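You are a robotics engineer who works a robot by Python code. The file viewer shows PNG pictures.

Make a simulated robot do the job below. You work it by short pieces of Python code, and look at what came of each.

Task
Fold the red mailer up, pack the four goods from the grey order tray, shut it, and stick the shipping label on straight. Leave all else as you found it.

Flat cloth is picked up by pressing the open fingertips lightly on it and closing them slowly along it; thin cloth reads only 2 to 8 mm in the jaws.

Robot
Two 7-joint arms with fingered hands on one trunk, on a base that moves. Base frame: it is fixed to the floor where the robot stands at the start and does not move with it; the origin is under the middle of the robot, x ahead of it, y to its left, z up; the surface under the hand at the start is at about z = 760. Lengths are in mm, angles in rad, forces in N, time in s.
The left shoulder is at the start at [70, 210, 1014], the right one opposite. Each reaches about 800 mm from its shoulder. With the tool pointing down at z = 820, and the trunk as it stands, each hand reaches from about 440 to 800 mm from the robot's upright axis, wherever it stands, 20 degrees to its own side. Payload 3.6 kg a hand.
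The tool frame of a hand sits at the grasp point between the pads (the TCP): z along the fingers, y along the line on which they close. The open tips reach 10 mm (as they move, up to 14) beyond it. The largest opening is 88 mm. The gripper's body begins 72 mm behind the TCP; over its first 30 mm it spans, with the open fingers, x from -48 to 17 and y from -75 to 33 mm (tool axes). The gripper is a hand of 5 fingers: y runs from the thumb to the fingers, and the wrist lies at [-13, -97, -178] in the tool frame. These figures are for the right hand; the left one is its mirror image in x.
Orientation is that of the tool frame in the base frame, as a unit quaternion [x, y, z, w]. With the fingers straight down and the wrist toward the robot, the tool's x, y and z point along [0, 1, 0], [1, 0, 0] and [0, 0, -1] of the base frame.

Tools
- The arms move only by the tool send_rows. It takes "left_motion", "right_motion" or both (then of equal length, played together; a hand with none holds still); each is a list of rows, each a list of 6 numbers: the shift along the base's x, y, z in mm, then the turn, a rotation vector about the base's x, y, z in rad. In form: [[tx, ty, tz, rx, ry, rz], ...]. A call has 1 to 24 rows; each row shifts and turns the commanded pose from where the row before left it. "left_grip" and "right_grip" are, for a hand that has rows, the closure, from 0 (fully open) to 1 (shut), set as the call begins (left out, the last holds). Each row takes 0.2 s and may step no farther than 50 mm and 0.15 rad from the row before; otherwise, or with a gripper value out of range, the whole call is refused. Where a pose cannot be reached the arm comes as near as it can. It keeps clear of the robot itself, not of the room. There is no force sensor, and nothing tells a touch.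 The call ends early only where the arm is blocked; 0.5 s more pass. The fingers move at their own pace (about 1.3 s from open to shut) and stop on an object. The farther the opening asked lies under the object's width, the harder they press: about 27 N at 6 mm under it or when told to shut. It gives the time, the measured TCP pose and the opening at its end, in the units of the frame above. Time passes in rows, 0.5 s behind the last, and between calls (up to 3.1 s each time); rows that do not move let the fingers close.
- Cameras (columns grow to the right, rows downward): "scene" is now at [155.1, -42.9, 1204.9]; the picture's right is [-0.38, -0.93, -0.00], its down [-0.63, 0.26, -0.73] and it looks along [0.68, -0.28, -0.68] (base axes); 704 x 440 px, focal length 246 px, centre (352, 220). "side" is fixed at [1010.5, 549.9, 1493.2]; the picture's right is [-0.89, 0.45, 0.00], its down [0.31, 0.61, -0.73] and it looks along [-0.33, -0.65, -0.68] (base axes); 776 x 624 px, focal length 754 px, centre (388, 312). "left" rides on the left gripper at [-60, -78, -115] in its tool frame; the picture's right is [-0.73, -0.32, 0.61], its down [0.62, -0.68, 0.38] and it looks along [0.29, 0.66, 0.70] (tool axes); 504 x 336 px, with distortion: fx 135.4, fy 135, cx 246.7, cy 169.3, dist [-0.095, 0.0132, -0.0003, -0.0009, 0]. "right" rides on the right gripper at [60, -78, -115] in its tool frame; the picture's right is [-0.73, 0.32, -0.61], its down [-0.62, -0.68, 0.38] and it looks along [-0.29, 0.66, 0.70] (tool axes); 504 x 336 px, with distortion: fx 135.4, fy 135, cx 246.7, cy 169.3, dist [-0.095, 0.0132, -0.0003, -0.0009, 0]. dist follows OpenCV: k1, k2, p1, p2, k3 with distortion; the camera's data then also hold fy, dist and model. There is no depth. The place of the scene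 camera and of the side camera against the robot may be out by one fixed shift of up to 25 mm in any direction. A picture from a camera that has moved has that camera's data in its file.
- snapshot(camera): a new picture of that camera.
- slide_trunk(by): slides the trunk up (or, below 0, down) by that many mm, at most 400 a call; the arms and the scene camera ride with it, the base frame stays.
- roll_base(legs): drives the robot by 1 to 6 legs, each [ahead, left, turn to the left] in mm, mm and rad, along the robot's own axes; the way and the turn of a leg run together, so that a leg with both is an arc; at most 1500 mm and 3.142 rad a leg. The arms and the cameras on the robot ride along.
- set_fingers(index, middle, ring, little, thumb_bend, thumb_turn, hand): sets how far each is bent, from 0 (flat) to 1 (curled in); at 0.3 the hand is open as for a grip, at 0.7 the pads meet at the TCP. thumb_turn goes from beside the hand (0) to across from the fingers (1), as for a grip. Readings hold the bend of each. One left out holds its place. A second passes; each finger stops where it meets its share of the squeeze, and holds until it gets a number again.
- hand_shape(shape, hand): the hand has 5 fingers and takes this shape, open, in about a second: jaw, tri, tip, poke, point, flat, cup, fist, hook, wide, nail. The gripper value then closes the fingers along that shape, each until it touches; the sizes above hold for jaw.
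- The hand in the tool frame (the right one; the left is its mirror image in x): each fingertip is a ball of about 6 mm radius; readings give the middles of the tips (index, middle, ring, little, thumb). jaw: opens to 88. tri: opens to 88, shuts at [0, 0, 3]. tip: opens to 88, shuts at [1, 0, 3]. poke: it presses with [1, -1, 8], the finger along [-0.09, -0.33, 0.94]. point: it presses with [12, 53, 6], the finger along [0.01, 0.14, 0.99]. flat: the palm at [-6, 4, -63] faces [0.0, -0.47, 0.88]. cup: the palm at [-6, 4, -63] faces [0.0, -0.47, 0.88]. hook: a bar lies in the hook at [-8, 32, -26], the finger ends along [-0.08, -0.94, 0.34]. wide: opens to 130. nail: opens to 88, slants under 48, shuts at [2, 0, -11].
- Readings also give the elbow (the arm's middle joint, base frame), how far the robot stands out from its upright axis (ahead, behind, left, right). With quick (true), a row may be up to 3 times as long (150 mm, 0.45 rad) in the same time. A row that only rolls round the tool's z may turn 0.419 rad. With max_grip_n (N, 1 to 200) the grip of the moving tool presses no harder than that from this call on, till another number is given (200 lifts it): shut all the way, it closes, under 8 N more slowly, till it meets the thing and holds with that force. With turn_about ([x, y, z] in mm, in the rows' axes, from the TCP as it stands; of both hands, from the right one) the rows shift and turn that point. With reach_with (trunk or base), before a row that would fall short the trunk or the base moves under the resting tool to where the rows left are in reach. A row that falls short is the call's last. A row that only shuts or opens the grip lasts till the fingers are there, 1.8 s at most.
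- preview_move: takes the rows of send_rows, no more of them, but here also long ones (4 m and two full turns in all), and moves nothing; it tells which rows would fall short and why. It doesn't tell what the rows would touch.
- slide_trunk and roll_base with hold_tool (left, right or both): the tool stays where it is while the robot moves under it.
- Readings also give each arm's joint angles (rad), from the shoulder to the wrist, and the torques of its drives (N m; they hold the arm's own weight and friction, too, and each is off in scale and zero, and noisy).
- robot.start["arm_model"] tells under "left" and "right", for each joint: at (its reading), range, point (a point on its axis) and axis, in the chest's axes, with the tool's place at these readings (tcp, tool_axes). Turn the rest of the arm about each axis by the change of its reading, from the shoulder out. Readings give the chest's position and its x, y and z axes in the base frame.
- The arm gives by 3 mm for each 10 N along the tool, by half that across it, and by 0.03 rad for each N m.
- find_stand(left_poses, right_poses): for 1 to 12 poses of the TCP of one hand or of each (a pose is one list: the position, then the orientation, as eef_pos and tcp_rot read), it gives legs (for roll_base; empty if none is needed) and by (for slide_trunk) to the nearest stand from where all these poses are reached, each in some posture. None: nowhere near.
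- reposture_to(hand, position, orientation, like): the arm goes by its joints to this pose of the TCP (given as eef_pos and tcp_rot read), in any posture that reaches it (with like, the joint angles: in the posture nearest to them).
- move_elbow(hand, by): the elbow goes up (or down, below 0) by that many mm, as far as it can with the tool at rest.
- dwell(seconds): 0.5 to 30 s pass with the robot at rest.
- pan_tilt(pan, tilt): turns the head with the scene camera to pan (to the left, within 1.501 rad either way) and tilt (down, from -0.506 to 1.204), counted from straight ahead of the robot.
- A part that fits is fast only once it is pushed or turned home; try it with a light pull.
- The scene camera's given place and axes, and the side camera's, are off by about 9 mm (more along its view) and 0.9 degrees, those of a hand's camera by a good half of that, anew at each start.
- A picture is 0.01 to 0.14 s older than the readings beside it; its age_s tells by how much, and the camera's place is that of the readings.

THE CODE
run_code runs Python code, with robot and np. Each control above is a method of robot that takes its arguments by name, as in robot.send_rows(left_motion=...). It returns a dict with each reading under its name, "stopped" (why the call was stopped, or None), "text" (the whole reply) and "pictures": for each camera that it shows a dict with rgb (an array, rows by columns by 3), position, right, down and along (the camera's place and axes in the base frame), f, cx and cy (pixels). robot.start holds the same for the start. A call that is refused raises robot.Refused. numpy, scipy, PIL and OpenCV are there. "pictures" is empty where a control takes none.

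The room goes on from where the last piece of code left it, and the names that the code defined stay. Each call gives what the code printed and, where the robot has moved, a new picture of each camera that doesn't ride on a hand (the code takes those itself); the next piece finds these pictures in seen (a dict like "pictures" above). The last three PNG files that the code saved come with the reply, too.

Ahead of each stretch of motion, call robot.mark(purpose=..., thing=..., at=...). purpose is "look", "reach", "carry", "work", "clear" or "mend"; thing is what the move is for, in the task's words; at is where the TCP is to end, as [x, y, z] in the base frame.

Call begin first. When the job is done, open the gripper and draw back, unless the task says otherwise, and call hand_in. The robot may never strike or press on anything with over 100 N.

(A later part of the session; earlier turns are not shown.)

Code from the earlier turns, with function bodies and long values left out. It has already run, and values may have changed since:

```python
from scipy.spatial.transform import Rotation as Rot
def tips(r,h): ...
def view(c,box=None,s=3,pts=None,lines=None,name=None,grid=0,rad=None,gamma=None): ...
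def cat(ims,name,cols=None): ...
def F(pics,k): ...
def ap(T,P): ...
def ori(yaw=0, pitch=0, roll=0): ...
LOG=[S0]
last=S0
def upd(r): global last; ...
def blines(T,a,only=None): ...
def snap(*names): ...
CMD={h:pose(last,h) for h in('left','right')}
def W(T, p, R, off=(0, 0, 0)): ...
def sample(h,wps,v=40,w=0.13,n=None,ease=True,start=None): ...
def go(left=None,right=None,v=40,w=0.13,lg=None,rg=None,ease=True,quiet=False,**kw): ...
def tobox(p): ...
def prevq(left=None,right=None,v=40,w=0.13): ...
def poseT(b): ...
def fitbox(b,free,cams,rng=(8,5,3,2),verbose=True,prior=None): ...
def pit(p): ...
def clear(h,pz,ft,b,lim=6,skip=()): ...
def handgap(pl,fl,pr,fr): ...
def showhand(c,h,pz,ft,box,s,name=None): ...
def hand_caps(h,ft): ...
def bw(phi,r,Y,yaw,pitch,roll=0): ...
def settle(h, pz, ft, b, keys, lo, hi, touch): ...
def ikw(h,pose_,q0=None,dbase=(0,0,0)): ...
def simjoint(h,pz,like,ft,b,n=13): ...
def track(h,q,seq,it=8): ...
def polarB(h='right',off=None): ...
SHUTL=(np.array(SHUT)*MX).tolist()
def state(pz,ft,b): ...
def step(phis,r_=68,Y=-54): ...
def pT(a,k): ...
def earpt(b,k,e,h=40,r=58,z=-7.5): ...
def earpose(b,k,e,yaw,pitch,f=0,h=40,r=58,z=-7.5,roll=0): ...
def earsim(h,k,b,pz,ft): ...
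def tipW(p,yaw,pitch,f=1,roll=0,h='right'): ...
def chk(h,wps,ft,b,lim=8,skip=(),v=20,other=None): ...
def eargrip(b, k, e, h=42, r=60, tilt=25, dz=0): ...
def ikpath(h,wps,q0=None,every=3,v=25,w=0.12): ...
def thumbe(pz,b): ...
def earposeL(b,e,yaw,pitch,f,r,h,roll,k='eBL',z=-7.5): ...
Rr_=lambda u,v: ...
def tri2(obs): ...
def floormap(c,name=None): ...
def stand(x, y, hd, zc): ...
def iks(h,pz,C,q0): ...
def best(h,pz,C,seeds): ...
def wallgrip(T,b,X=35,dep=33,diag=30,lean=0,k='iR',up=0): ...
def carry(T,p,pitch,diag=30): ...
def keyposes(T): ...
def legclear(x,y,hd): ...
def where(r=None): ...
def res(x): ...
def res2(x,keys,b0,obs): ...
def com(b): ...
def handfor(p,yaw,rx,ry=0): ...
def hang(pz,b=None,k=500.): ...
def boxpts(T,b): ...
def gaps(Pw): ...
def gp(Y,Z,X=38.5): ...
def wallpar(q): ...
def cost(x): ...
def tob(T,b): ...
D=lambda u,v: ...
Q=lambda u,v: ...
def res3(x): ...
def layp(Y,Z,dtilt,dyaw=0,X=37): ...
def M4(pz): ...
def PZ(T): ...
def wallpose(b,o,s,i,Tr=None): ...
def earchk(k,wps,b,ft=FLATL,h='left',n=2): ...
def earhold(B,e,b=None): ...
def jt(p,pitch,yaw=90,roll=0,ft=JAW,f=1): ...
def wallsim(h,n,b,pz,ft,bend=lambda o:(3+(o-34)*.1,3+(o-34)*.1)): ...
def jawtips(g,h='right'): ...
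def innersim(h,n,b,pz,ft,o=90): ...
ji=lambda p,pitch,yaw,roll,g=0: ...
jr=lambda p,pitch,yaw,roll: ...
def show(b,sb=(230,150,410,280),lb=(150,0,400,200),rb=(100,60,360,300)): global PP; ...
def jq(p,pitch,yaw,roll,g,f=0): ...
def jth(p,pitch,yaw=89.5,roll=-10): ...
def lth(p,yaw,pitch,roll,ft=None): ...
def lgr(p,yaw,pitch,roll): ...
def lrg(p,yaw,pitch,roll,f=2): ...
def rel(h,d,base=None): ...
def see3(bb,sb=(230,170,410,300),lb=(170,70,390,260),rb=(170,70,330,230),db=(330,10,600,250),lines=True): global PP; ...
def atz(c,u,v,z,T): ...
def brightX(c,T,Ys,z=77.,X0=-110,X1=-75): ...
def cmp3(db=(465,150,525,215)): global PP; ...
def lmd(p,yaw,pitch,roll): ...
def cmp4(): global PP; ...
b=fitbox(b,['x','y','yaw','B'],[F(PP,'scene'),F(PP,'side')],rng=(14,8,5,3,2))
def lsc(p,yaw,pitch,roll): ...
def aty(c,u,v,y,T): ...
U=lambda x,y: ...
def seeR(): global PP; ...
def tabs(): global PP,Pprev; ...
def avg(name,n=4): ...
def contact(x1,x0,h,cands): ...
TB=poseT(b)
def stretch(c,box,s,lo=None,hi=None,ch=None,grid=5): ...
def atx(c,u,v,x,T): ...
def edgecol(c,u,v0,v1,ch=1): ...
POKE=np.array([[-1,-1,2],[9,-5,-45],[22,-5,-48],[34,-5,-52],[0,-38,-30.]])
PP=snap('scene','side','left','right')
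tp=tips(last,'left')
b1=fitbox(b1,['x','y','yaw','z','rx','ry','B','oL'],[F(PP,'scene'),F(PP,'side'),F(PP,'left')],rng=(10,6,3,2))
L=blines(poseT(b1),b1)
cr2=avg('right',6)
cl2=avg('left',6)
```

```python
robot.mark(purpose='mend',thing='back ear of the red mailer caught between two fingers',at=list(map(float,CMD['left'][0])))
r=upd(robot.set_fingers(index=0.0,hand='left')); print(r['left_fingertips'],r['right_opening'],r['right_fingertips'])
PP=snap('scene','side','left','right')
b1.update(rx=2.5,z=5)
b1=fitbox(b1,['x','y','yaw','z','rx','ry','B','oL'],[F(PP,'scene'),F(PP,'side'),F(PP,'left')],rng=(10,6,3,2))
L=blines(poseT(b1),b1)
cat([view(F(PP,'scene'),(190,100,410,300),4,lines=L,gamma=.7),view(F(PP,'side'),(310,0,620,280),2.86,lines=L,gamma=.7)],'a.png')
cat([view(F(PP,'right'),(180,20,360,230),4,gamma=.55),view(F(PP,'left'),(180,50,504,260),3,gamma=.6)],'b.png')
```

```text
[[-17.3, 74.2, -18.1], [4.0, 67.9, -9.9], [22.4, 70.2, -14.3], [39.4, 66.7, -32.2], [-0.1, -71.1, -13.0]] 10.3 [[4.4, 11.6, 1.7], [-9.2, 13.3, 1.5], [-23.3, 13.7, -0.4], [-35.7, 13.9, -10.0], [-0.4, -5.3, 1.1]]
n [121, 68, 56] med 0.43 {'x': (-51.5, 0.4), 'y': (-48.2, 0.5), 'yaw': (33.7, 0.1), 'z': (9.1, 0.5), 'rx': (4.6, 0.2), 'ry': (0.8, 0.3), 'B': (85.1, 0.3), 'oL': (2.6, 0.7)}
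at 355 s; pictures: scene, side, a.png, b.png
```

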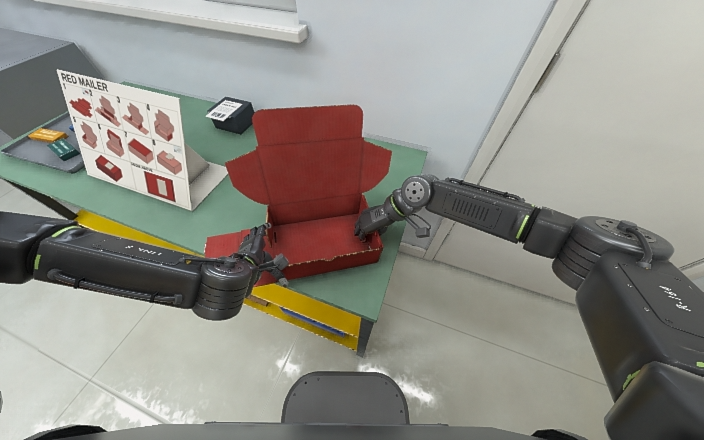

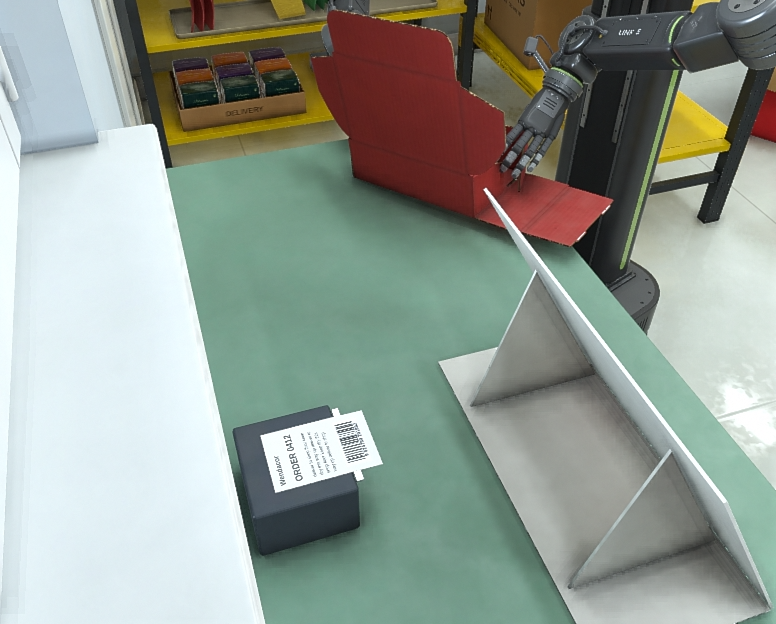

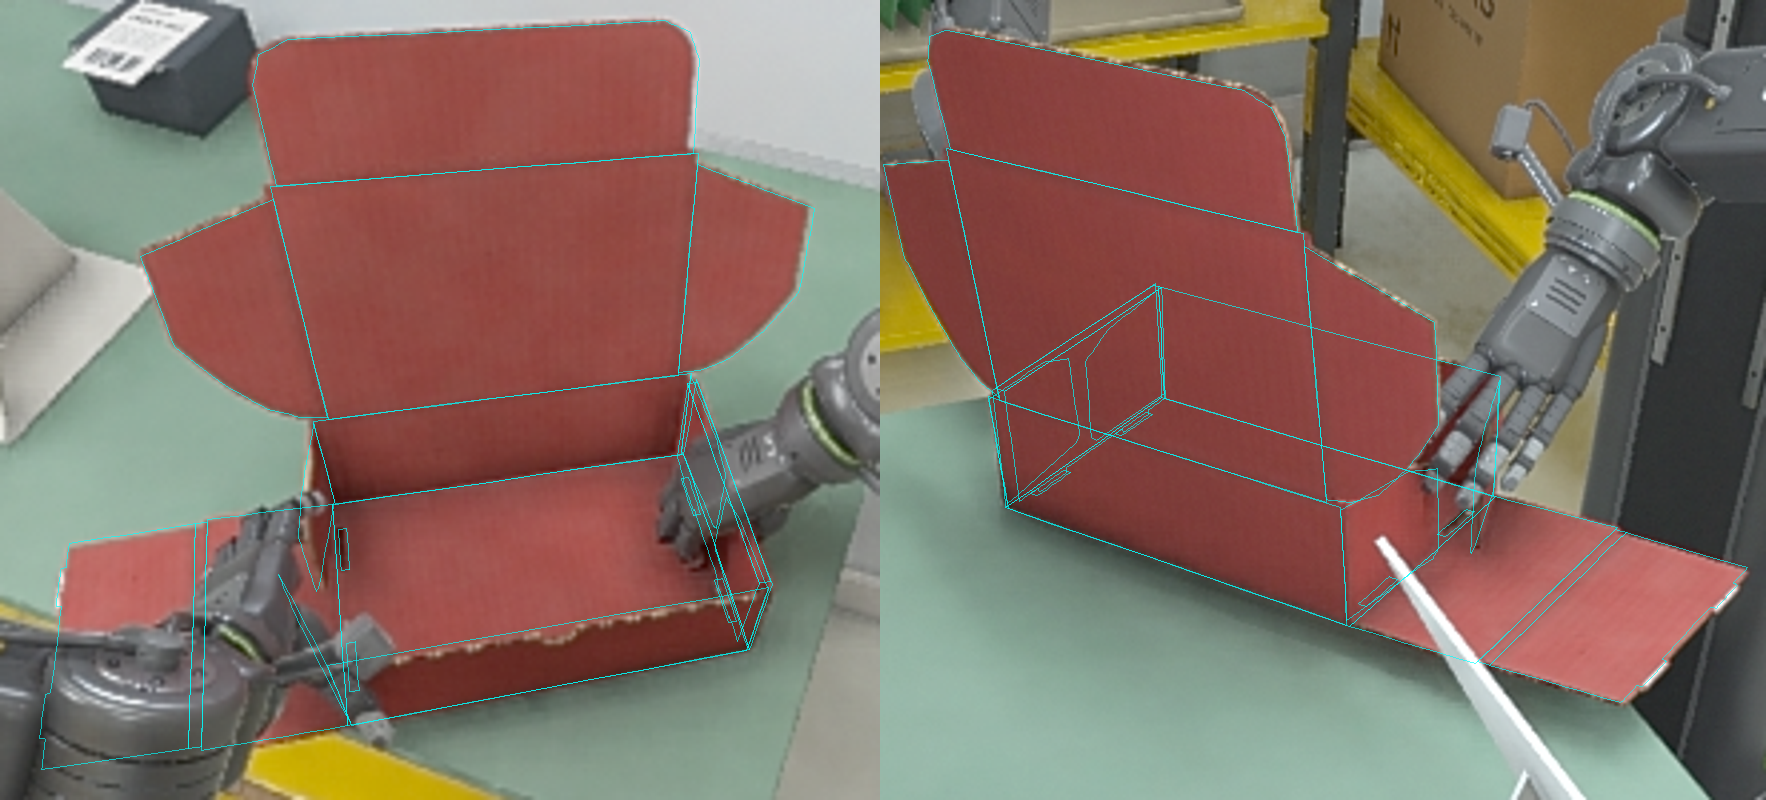

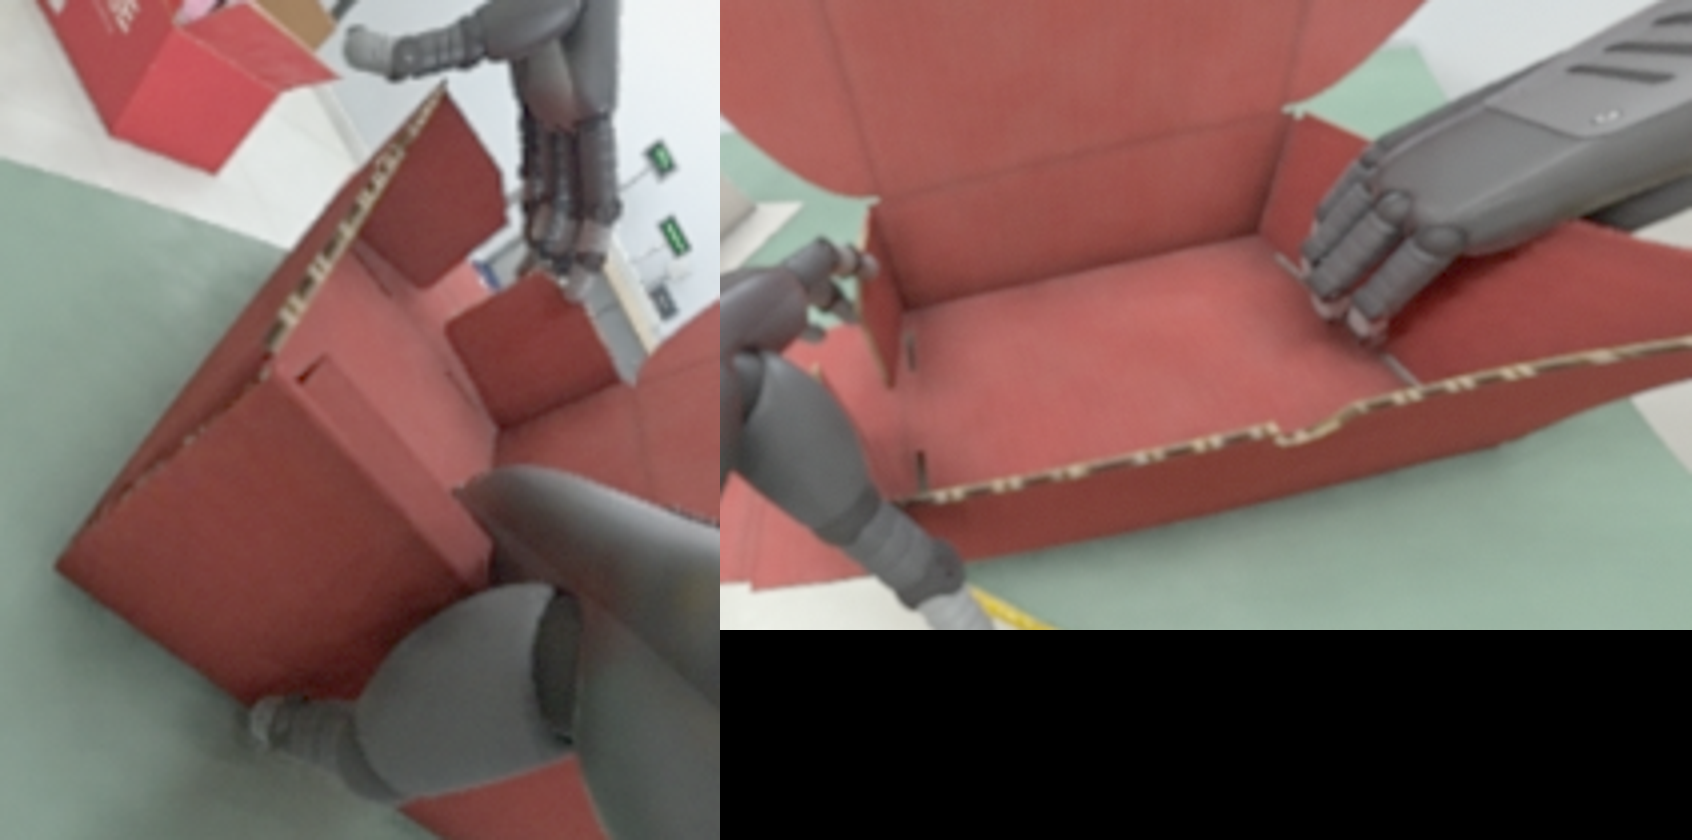

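```python
r0=last
p,R=CMD['right']; print(np.round(tobox(p),1))
tgt=rel('right',(0,0,-9))
robot.mark(purpose='work',thing='top of the right side wall (press the tabs home)',at=list(map(float,tgt[0])))
go(right=[tgt],v=3,ease=False,max_grip_n=12)
print(last['right_fingertips'])
contact(last,r0,'right',{'palm':(-22,-121,80)})
PP=snap('scene','side','left','right')
b1=fitbox(b1,['x','y','yaw','z','rx','ry','B','oL'],[F(PP,'scene'),F(PP,'side'),F(PP,'left')],rng=(10,6,3,2))
cr3=avg('right',6); cl3=avg('left',6)
cat([view(cr3,(225,80,335,220),7,gamma=.5,grid=10),view(cl3,(350,70,455,200),7.5,gamma=.5,grid=10)],'a.png')
```

```text
[ -13.2 -122.1   12.1]
right tcp(box) [ -12.76 -122.8    12.09] err [ 0.43 -0.7   8.94] rot err [ 0.   -0.01 -0.  ] open 12.5 q [1.049, 0.616, -1.477, 1.471, 1.702, -0.871, -1.115] tau [2.29, 3.88, -3.58, -1.36, -1.19, -0.53, -0.01]
[[5.2, 11.3, 1.4], [-8.5, 12.3, 2.3], [-23.3, 13.7, -0.4], [-34.8, 13.7, -9.9], [-0.3, -5.8, 1.3]]
palm [ 1.2 -3.  17.9] [9.6] [-0.09  0.65 -0.3   0.38  0.11  0.17 -0.14]
n [122, 78, 55] med 0.39 {'x': (-48.0, 0.4), 'y': (-45.8, 0.4), 'yaw': (32.1, 0.1), 'z': (8.3, 0.5), 'rx': (3.9, 0.1), 'ry': (1.2, 0.3), 'B': (85.1, 0.4), 'oL': (0.6, 0.9)}
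at 356 s; pictures: scene, side, a.png
```

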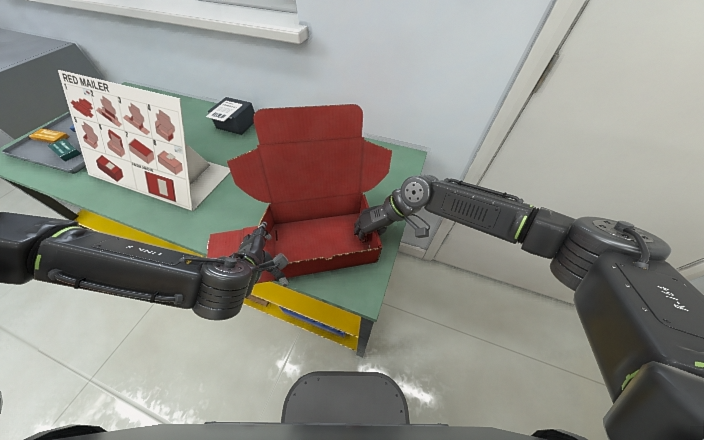

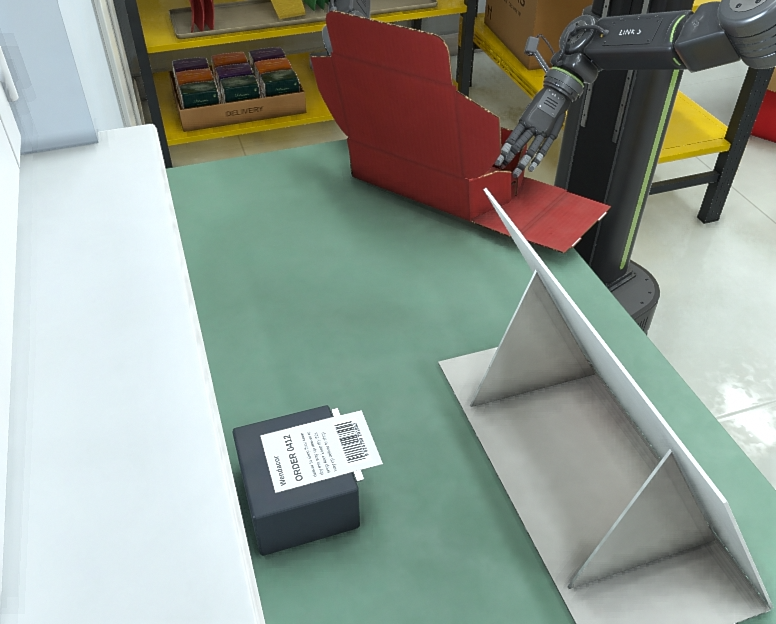

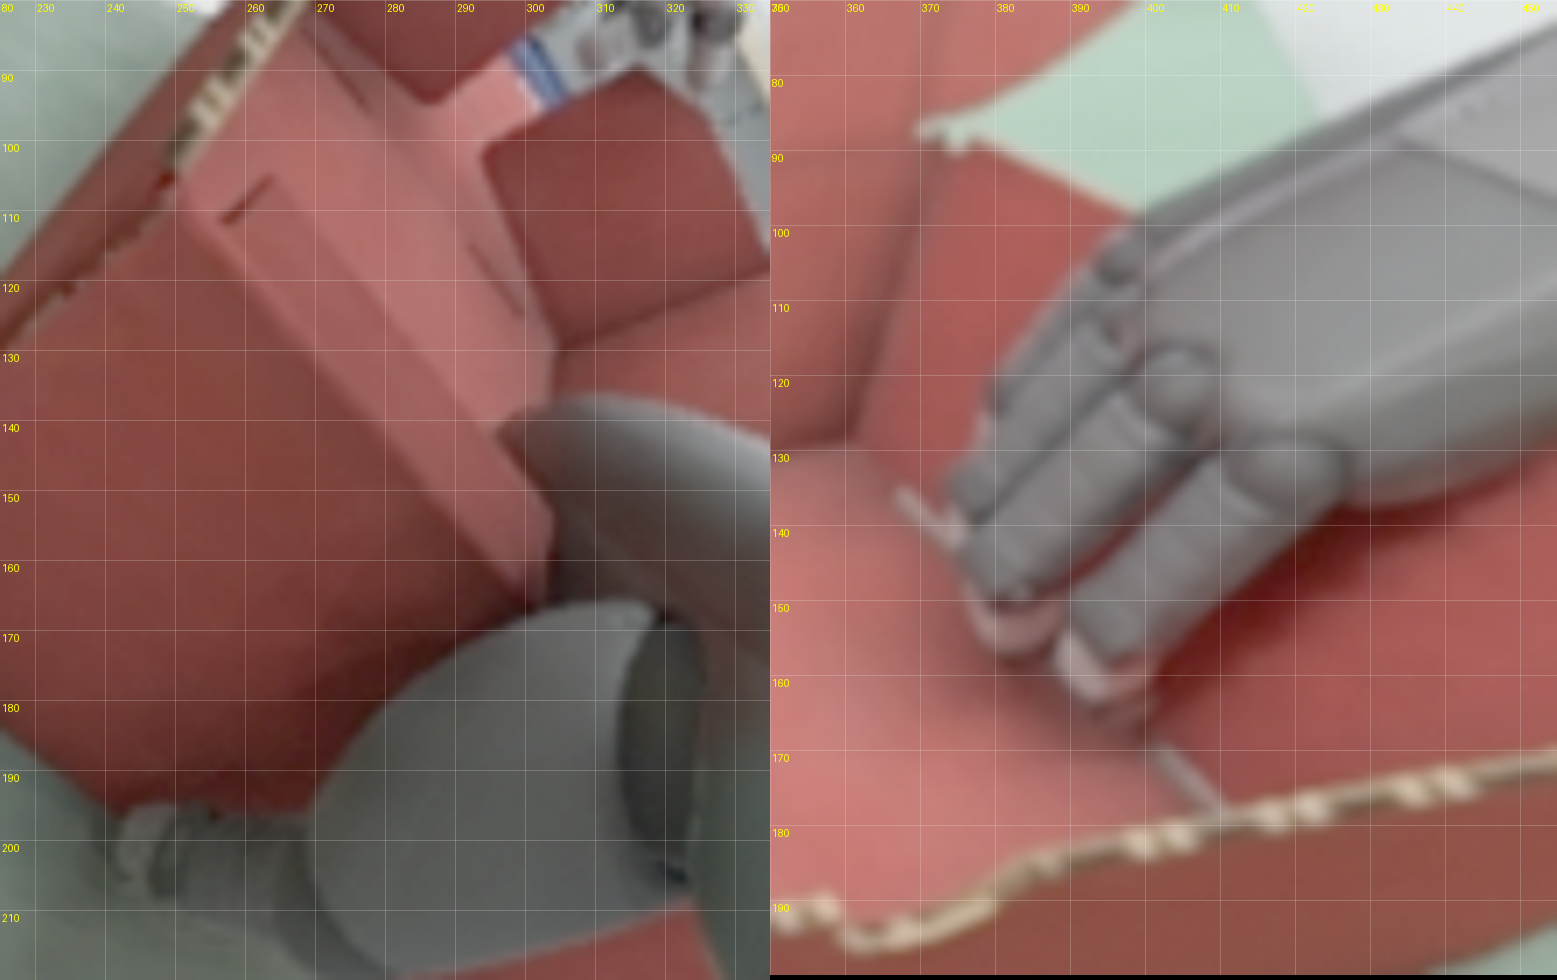

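```python
def rock(h,deg,piv,dz=0,axis=(1,0,0),base=None):
    p,R=base or CMD[h]; a=TB[:3,:3]@np.array(axis,float); Q=Rot.from_rotvec(a/np.linalg.norm(a)*np.radians(deg)).as_matrix(); c=ap(TB,np.array(piv,float))
    return c+Q@(p-c)+np.array([0,0,dz]),Q@R
ax=(np.cos(np.radians(3.6)),np.sin(np.radians(3.6)),0)
tgt=rock('right',-6.5,(-13,-121,-9),dz=1,axis=ax)
print(np.round(tobox(tgt[0]),1), prevq(right=[tgt],w=.03))
robot.mark(purpose='work',thing='right side wall (rock it upright while pressing)',at=list(map(float,tgt[0])))
go(right=[tgt],w=.03,ease=False)
print(last['right_fingertips'])
PP=snap('scene','side','left','right')
b1.update(rx=1,z=2,ry=0)
b1=fitbox(b1,['x','y','yaw','z','rx','ry','B','oL'],[F(PP,'scene'),F(PP,'side'),F(PP,'left')],rng=(10,6,3,2))
cr3=avg('right',6); cl3=avg('left',6)
cat([view(cr3,(225,80,335,220),7,gamma=.5,grid=10),view(cl3,(350,70,455,200),7.5,gamma=.5,grid=10)],'a.png')
```

```text
[ -13.3 -120.7    4.2] 5 rows: every row is in reach
right tcp(box) [ -13.13 -122.66   12.49] err [ 0.14 -1.95  8.3 ] rot err [ 0.01  0.   -0.01] open 12.3 q [1.098, 0.593, -1.531, 1.504, 1.581, -0.894, -0.977] tau [4.79, 3.41, -2.05, -1.5, -0.99, -0.59, -0.07]
[[5.2, 11.3, 1.4], [-8.5, 12.3, 2.3], [-23.3, 13.7, -0.4], [-34.8, 13.7, -9.9], [-0.3, -5.8, 1.3]]
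n [122, 95, 63] med 0.42 {'x': (-48.6, 0.5), 'y': (-45.5, 0.5), 'yaw': (32.0, 0.1), 'z': (-0.3, 0.5), 'rx': (0.2, 0.1), 'ry': (1.0, 0.3), 'B': (84.7, 0.4), 'oL': (1.6, 0.6)}
at 357 s; pictures: scene, side, a.png
```

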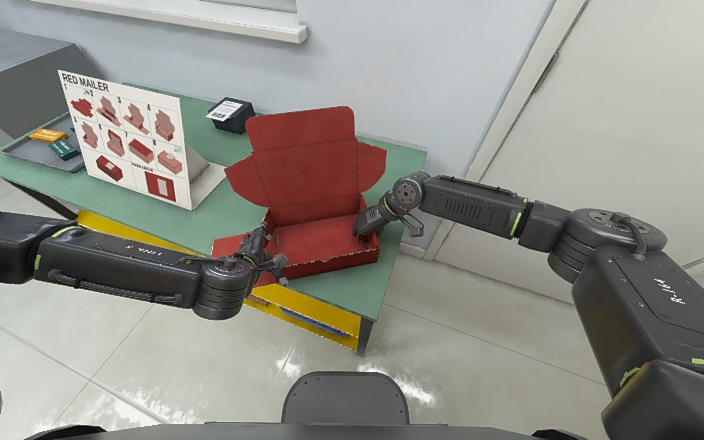

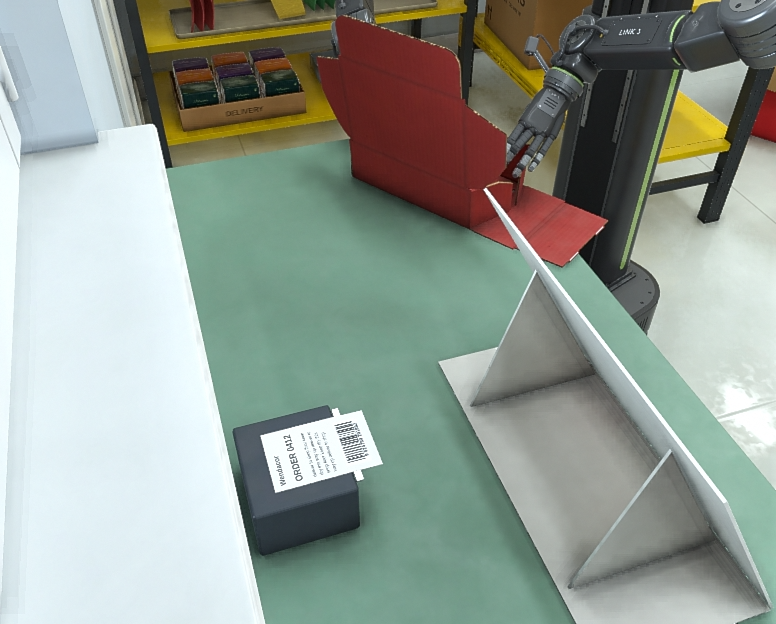

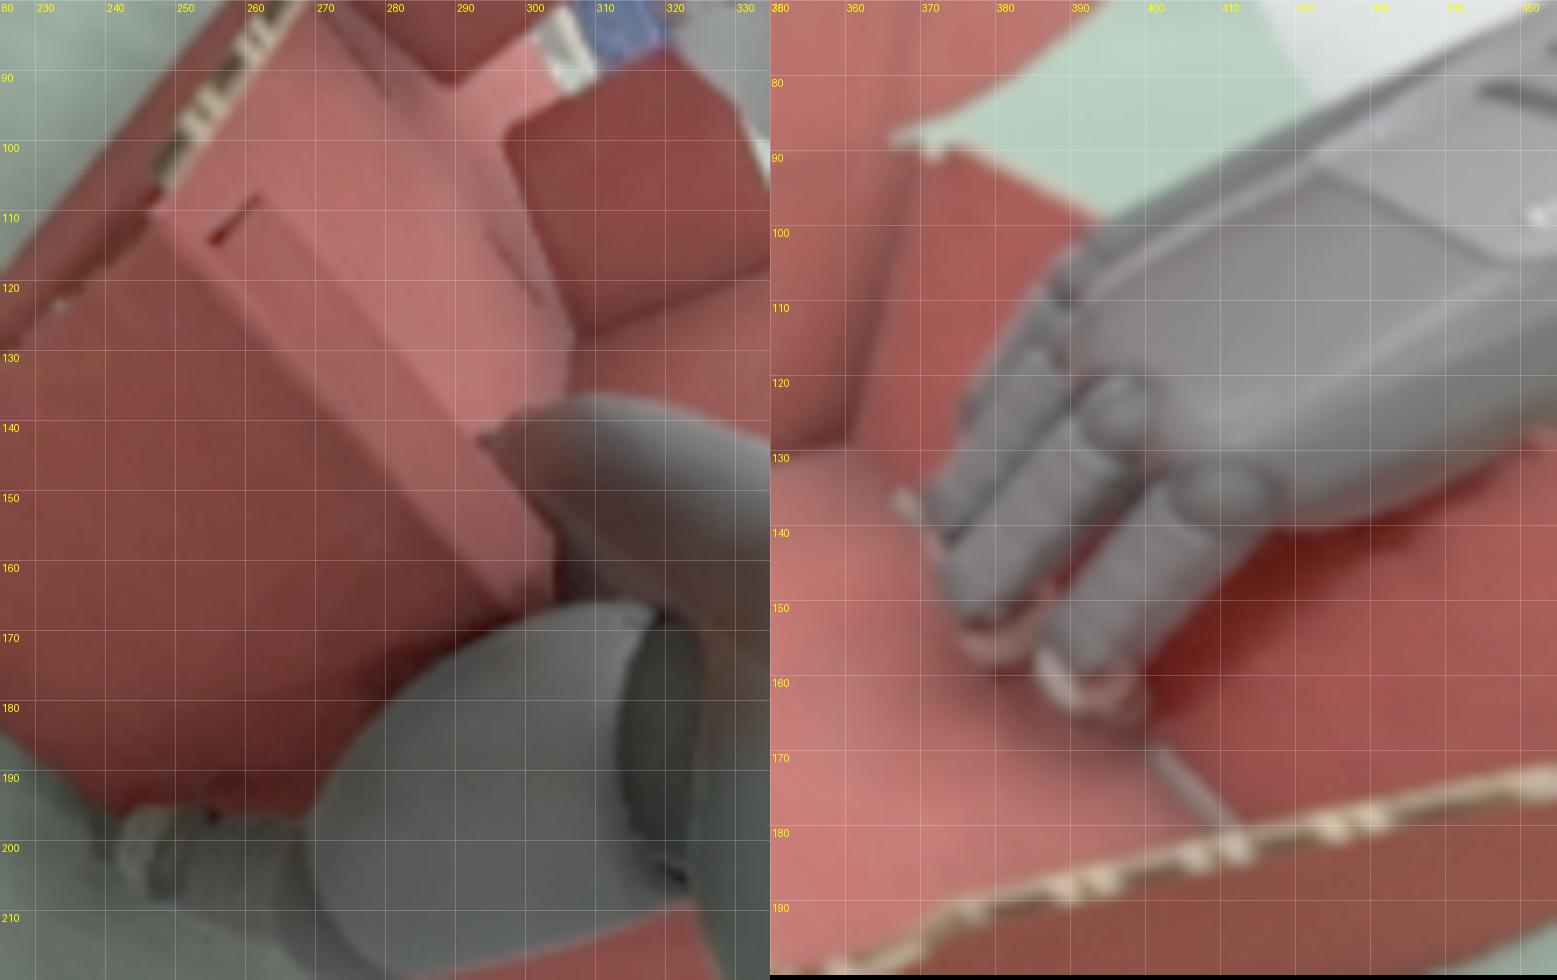

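```python
robot.mark(purpose='work',thing='right side wall (check that the tabs hold)',at=list(map(float,CMD['right'][0])))
go(right=[CMD['right']],rg=0.72)
print(last['right_fingertips'])
cr4=avg('right',6); cl4=avg('left',6)
cat([view(cl3,(350,70,455,200),7.5,gamma=.5,grid=10),view(cl4,(350,70,455,200),7.5,gamma=.5,grid=10)],'a.png')
cat([view(cr3,(225,80,335,220),7,gamma=.5,grid=10),view(cr4,(225,80,335,220),7,gamma=.5,grid=10)],'b.png')
```

```text
right tcp(box) [ -12.56 -127.23   14.39] err [ 0.71 -6.52 10.2 ] rot err [ 0.01  0.   -0.01] open 26.9 q [1.101, 0.595, -1.531, 1.503, 1.585, -0.899, -0.979] tau [2.27, 0.01, -3.28, -0.32, -0.7, 0.15, -0.04]
[[4.7, 16.2, 2.1], [-8.5, 22.9, 3.4], [-22.8, 18.7, 0.9], [-34.5, 20.1, -10.1], [0.3, -20.0, 3.2]]
at 359 s; pictures: scene, side, a.png, b.png
```

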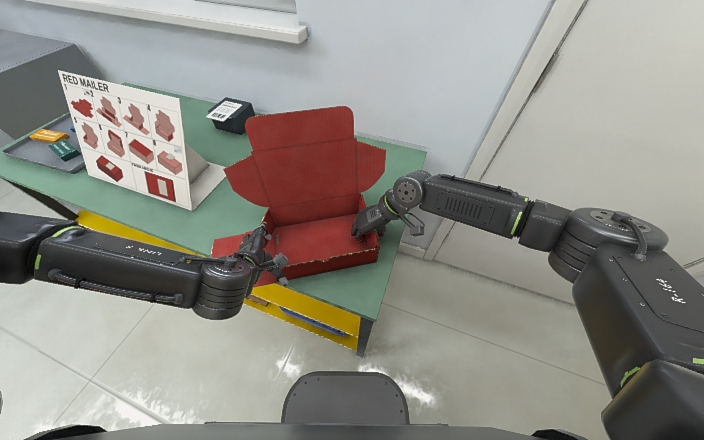

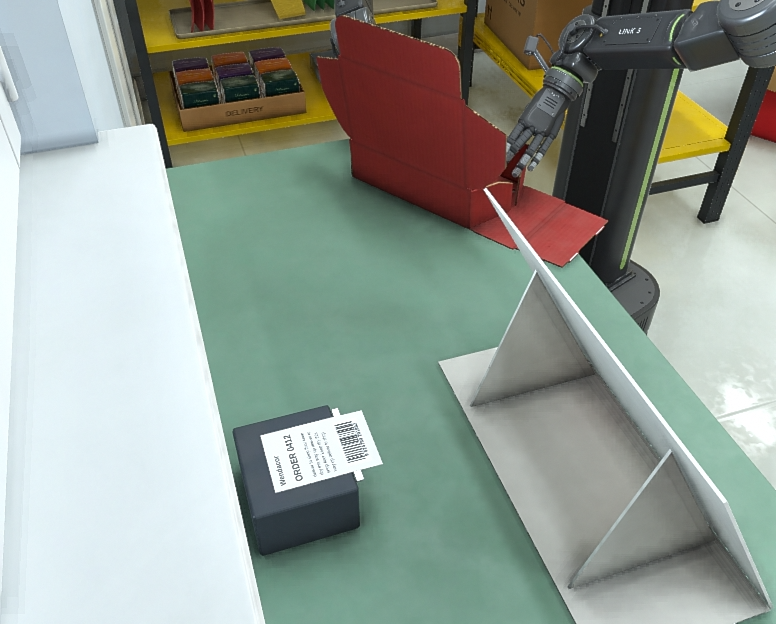

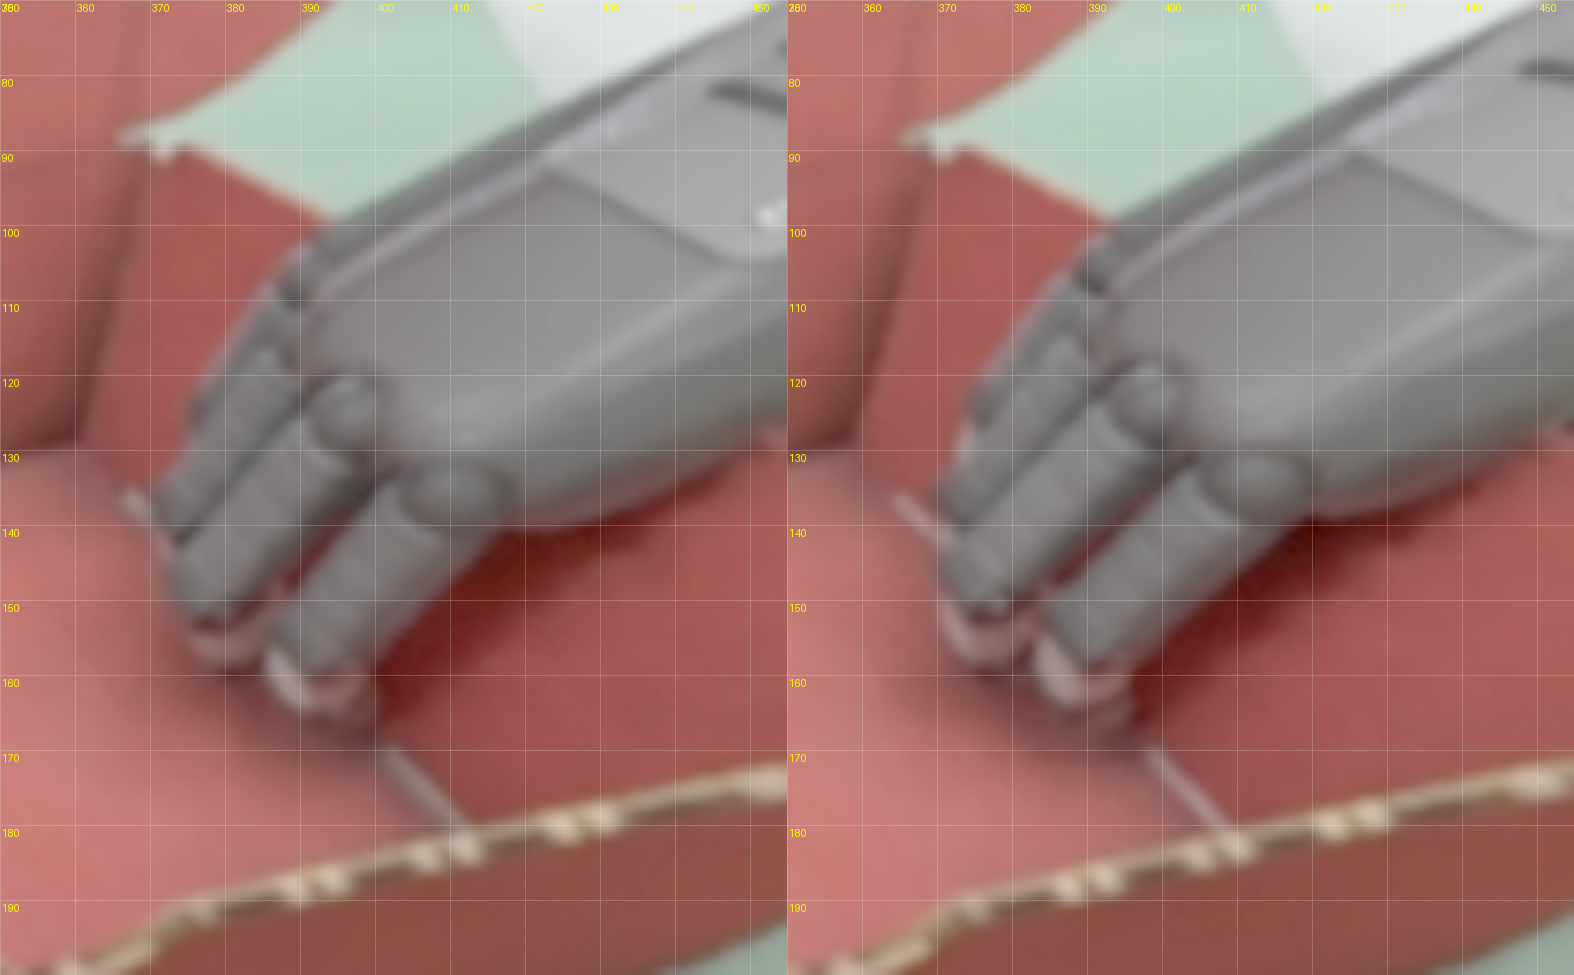

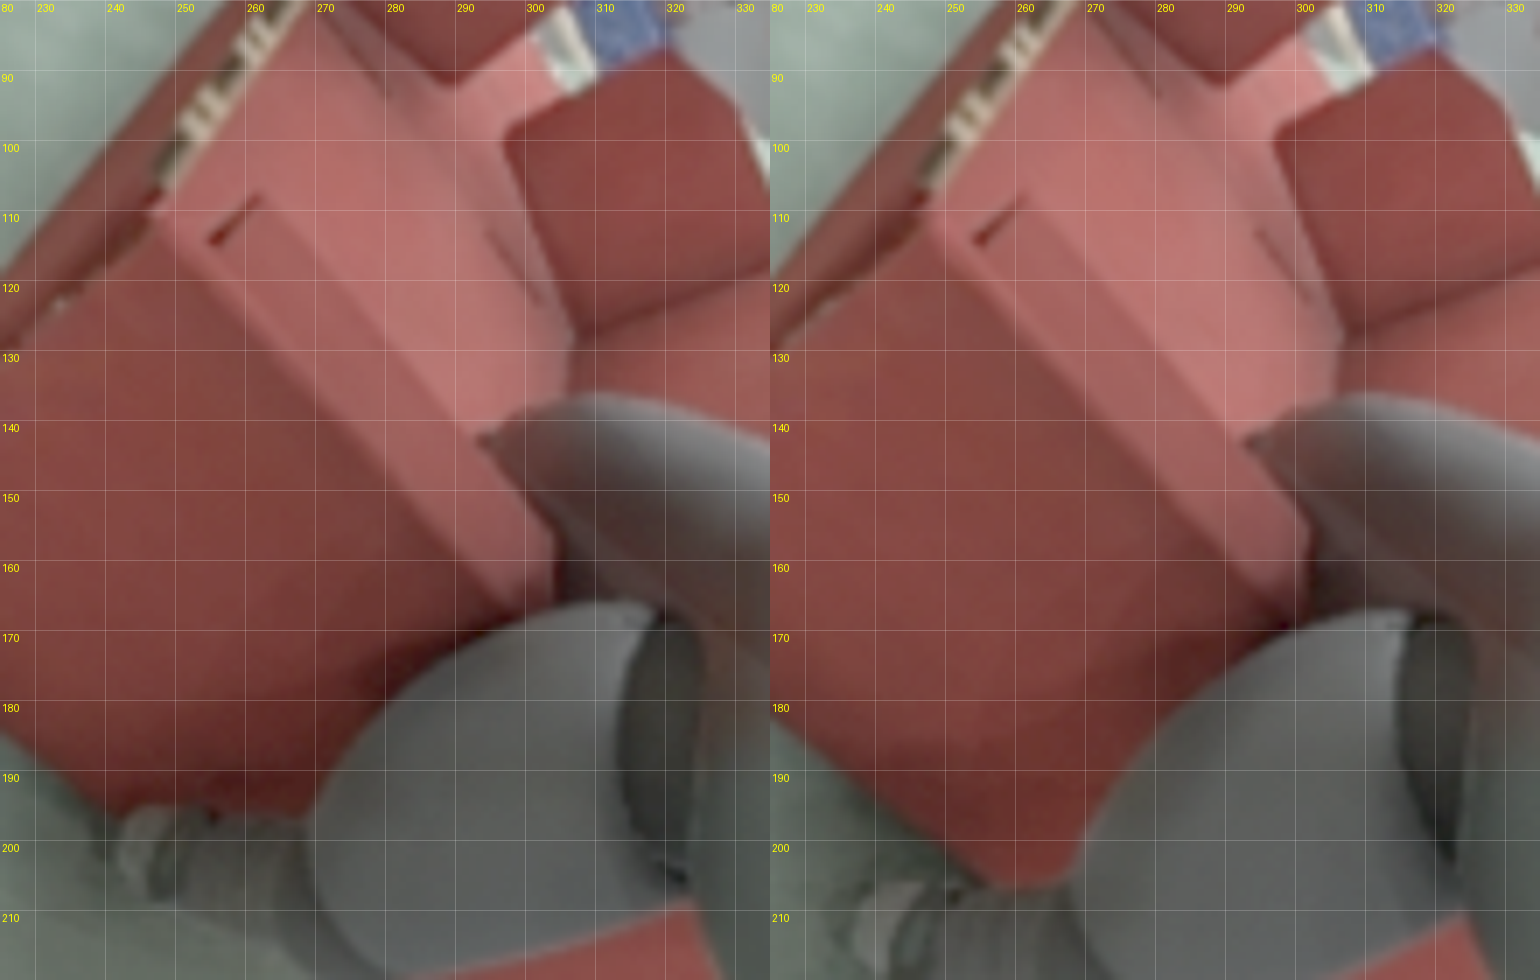

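```python
TB0=TB.copy()
pR=W(TB0,(-13,-122.8,19),ori(91.5,-3,-3))
b.update(x=-48.6,y=-45.5,yaw=32,B=84.7,F=86,eBL=88)
PP=snap('scene','side','left','right')
b=fitbox(b,['x','y','yaw','B'],[F(PP,'scene'),F(PP,'side')],rng=(6,3,2))
TB=poseT(b)
print(np.round(tobox(pR[0]),1),np.round(tobox(CMD['left'][0]),1))
wl=[rel('left',(-4,0,35)),W(TB,(-70,70,150),ori(0,14,-14)),W(TB,(-72,-30,150),ori(-25,22,-5)),W(TB,(-80,-95,140),ori(-40,25,0))]
ikpath('left',wl,every=3)
for pz in sample('left',wl,30,.13): print(np.round(tobox(pz[0])),handgap(pz,last['left_fingertips'],pR,last['right_fingertips']),clear('left',pz,last['left_fingertips'],b,lim=10))
```

```text
n [115, 89] med 0.5 {'x': (-49.3, 0.5), 'y': (-46.3, 0.6), 'yaw': (32.3, 0.1), 'B': (83.1, 0.1)}
[ -14.5 -124.6   19. ] [-52.8 108.2  70.9]
0 [-56. 108.  95.] ep  0 mg 0.00 [ 1.5   0.9  -2.19  2.45  0.22 -1.41  2.52] elb [-116.  414.  373.]
2 [-64.  86. 131.] ep  3 mg 0.00 [ 1.94  0.49 -2.57  2.51  0.34 -1.41  2.84] elb [-78. 307. 483.]
3 [-69.  72. 148.] ep  9 mg 0.00 [ 2.02  0.35 -2.57  2.51  0.41 -1.41  2.85] elb [-80. 268. 510.]
4 [-70.  49. 150.] ep  3 mg 0.00 [ 2.05  0.25 -2.57  2.51  0.39 -1.41  2.85] elb [-83. 238. 522.]
6 [-71.   1. 150.] ep  0 mg 0.00 [ 2.03  0.12 -2.53  2.44  0.33 -1.41  2.75] elb [-85. 196. 519.]
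9 [-77. -71. 144.] ep  0 mg 0.00 [ 1.53  0.39 -2.08  2.3   0.09 -1.41  1.93] elb [-62. 266. 378.]
10 [-80. -95. 140.] ep  0 mg 0.08 [ 0.74  0.45 -1.34  2.24 -0.09 -1.33  1.09] elb [-149.  301.  195.]
[-54. 108.  85.] middle-middle 196 
[-58. 105. 110.] middle-middle 199 
[-63.  90. 127.] middle-middle 190 
[-68.  75. 144.] middle-middle 184 
[-70.  52. 150.] middle-middle 167 
[-71.  26. 150.] middle-palm 143 
[-71.  -0. 150.] index-wrist 116 
[-72. -26. 150.] index-wrist 86 
[-75. -54. 146.] index-wrist 56 
[-78. -81. 142.] index-wrist 28 
[-80. -95. 140.] index-wristj 16
at 359 s; pictures: none, as the robot has not moved
```

```python
for cand in [[W(TB,(-45,104,110),ori(12,12,-24)),W(TB,(-30,70,135),ori(-5,22,-26)),W(TB,(-35,-10,140),ori(-35,25,-15)),W(TB,(-70,-85,135),ori(-48,27,-3))],
             [W(TB,(-45,104,110),ori(10,12,-22)),W(TB,(-35,60,135),ori(-15,24,-20)),W(TB,(-72,-85,135),ori(-48,27,-3))]]:
    ikpath('left',cand,every=2); print(prevq(left=cand))
    print([ (handgap(pz,last['left_fingertips'],pR,last['right_fingertips']),clear('left',pz,last['left_fingertips'],b,lim=10)) for pz in sample('left',cand,30,.13)])
print([handgap(cand[-1],x,pR,last['right_fingertips']) for x in (SHUTL,POKE)])
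```

```text
0 [-48. 106.  95.] ep 32 mg 0.00 [ 1.84  0.55 -2.57  2.43  0.19 -1.41  2.99] elb [-75. 324. 451.]
1 [-43.  99. 114.] ep 23 mg 0.00 [ 1.87  0.49 -2.57  2.41  0.27 -1.41  3.  ] elb [-73. 306. 464.]
2 [-36.  84. 124.] ep  0 mg 0.06 [ 0.05  0.69 -0.65  2.45 -0.2  -1.33  1.45] elb [-292.  408.  157.]
4 [-31.  52. 136.] ep  0 mg 0.10 [-0.09  0.42 -0.43  2.42 -0.09 -1.12  0.94] elb [-340.  350.  117.]
6 [-33.  18. 138.] ep  0 mg 0.15 [ 0.11  0.58 -0.62  2.36  0.03 -1.07  0.95] elb [-281.  376.  142.]
8 [-39. -19. 139.] ep  0 mg 0.21 [ 0.38  0.67 -0.88  2.3   0.11 -1.    0.97] elb [-220.  384.  175.]
10 [-60. -63. 136.] ep  0 mg 0.25 [ 0.48  0.57 -1.03  2.26  0.05 -1.04  0.87] elb [-201.  350.  170.]
11 [-70. -85. 135.] ep  0 mg 0.28 [ 0.5   0.51 -1.07  2.23  0.03 -1.05  0.8 ] elb [-197.  330.  164.]
11 rows: left hand would fall short: row 2 (row 2: joint 3, 6 at its end (1 is at the shoulder); short by 26.0 mm and 0.122 rad; another posture of the arm reaches the last pose; with reach_with the robot look
[('thumb-index 194', ''), ('thumb-index 194', ''), ('thumb-index 187', ''), ('thumb-index 179', ''), ('middle-middle 166', ''), ('middle-middle 148', ''), ('middle-palm 129', ''), ('middle-palm 110', ''), ('index-wrist 86', ''), ('index-wrist 56', ''), ('index-wrist 30', ''), ('index-wrist 19', '')]
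0 [-48. 106.  93.] ep  0 mg 0.00 [ 1.78  0.63 -2.57  2.43  0.18 -1.41  2.86] elb [-80. 346. 433.]
1 [-44. 101. 112.] ep 28 mg 0.00 [ 1.9   0.43 -2.57  2.42  0.34 -1.41  3.  ] elb [-72. 289. 473.]
2 [-42.  89. 118.] ep 51 mg 0.00 [ 1.91  0.52 -2.57  2.45  0.07 -1.41  2.91] elb [-78. 317. 473.]
4 [-36.  66. 132.] ep  0 mg 0.07 [ 0.08  0.72 -0.66  2.44 -0.13 -1.18  1.26] elb [-284.  414.  164.]
6 [-44.  26. 135.] ep  0 mg 0.11 [ 0.03  0.53 -0.59  2.4  -0.08 -1.1   0.9 ] elb [-304.  370.  132.]
8 [-55. -18. 135.] ep  0 mg 0.16 [ 0.13  0.48 -0.71  2.35 -0.04 -1.08  0.76] elb [-282.  348.  128.]
10 [-66. -63. 135.] ep  0 mg 0.23 [ 0.3   0.47 -0.88  2.28  0.01 -1.07  0.7 ] elb [-242.  331.  138.]
11 [-72. -85. 135.] ep  0 mg 0.27 [ 0.41  0.46 -0.98  2.24  0.04 -1.06  0.69] elb [-218.  322.  148.]
11 rows: left hand would fall short: row 2 (row 2: joint 3, 6 at its end (1 is at the shoulder); short by 18.0 mm and 0.087 rad; another posture of the arm reaches the last pose; with reach_with the robot look
[('middle-middle 195', ''), ('thumb-index 196', ''), ('middle-middle 187', ''), ('middle-middle 177', ''), ('middle-middle 168', ''), ('middle-middle 146', ''), ('middle-palm 119', ''), ('index-wrist 91', ''), ('index-wrist 59', ''), ('index-wrist 32', ''), ('index-wrist 20', '')]
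['middle-wrist 49', 'index-wrist 53']
at 359 s; pictures: scene, side
```

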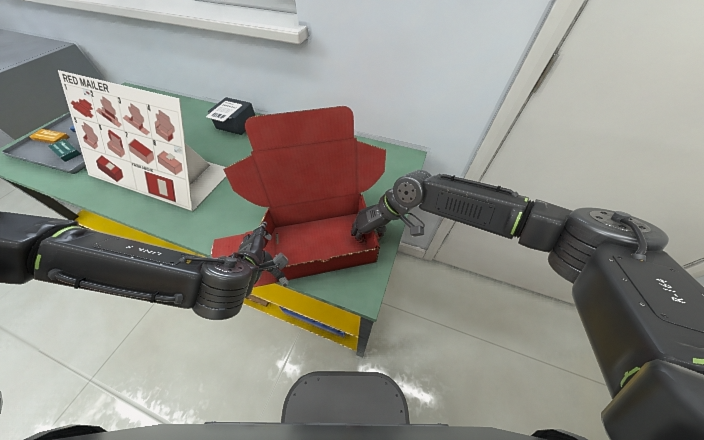

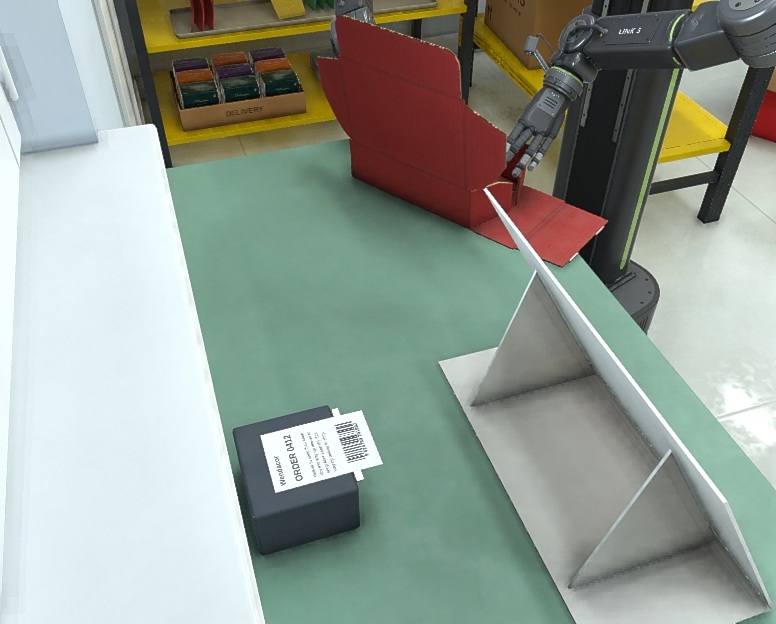

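```python
q0=np.array(last['left_joint angles'])
def follow(h,wps,q0,start=None,v=25,w=.1):
    q=q0; worst=9; mep=0
    for x in sample(h,wps,v,w,ease=False,start=start):
        q,ep,er,mg,pts=ikw(h,x,q); worst=min(worst,mg); mep=max(mep,ep)
    return q,mep,worst,mg
for o in [(16,2.5,-22),(0,2.5,-22),(0,2.5,-32),(0,12,-32),(16,12,-35),(16,20,-22),(5,20,-35),(-10,10,-22),(-10,10,-10),(0,20,-10),(16,20,-10),(-5,0,-10)]:
    q,mep,worst,mg=follow('left',[W(TB,(-48,106,95),ori(*o))],q0)
    print(o,round(mep),round(mg,2),q)
```

```text
(16, 2.5, -22) 0 0.0 [ 1.46  0.91 -2.13  2.42  0.24 -1.41  2.48]
(0, 2.5, -22) 0 0.11 [ 0.58  1.08 -1.15  2.41  0.24 -1.19  1.73]
(0, 2.5, -32) 0 0.13 [ 0.16  1.05 -0.73  2.39  0.23 -0.98  1.64]
(0, 12, -32) 0 0.1 [-0.13  0.84 -0.5   2.42 -0.03 -1.02  1.51]
(16, 12, -35) 0 0.08 [-0.36  0.22 -0.26  2.43 -0.27 -1.09  1.17]
(16, 20, -22) 36 0.0 [ 1.86  0.45 -2.57  2.33  0.38 -1.41  3.  ]
(5, 20, -35) 0 0.1 [-0.39  0.39 -0.29  2.41 -0.28 -0.92  1.25]
(-10, 10, -22) 0 0.11 [ 0.22  1.04 -0.81  2.41  0.14 -1.05  1.49]
(-10, 10, -10) 0 0.09 [ 0.56  1.02 -1.16  2.42  0.11 -1.3   1.5 ]
(0, 20, -10) 93 0.0 [ 1.97  0.39 -2.57  2.43  0.18 -1.41  2.85]
(16, 20, -10) 36 0.0 [ 1.99  0.13 -2.57  2.31  0.79 -1.41  3.  ]
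(-5, 0, -10) 0 0.11 [ 1.09  1.03 -1.61  2.38  0.41 -1.3   1.72]
at 359 s; pictures: none, as the robot has not moved
```

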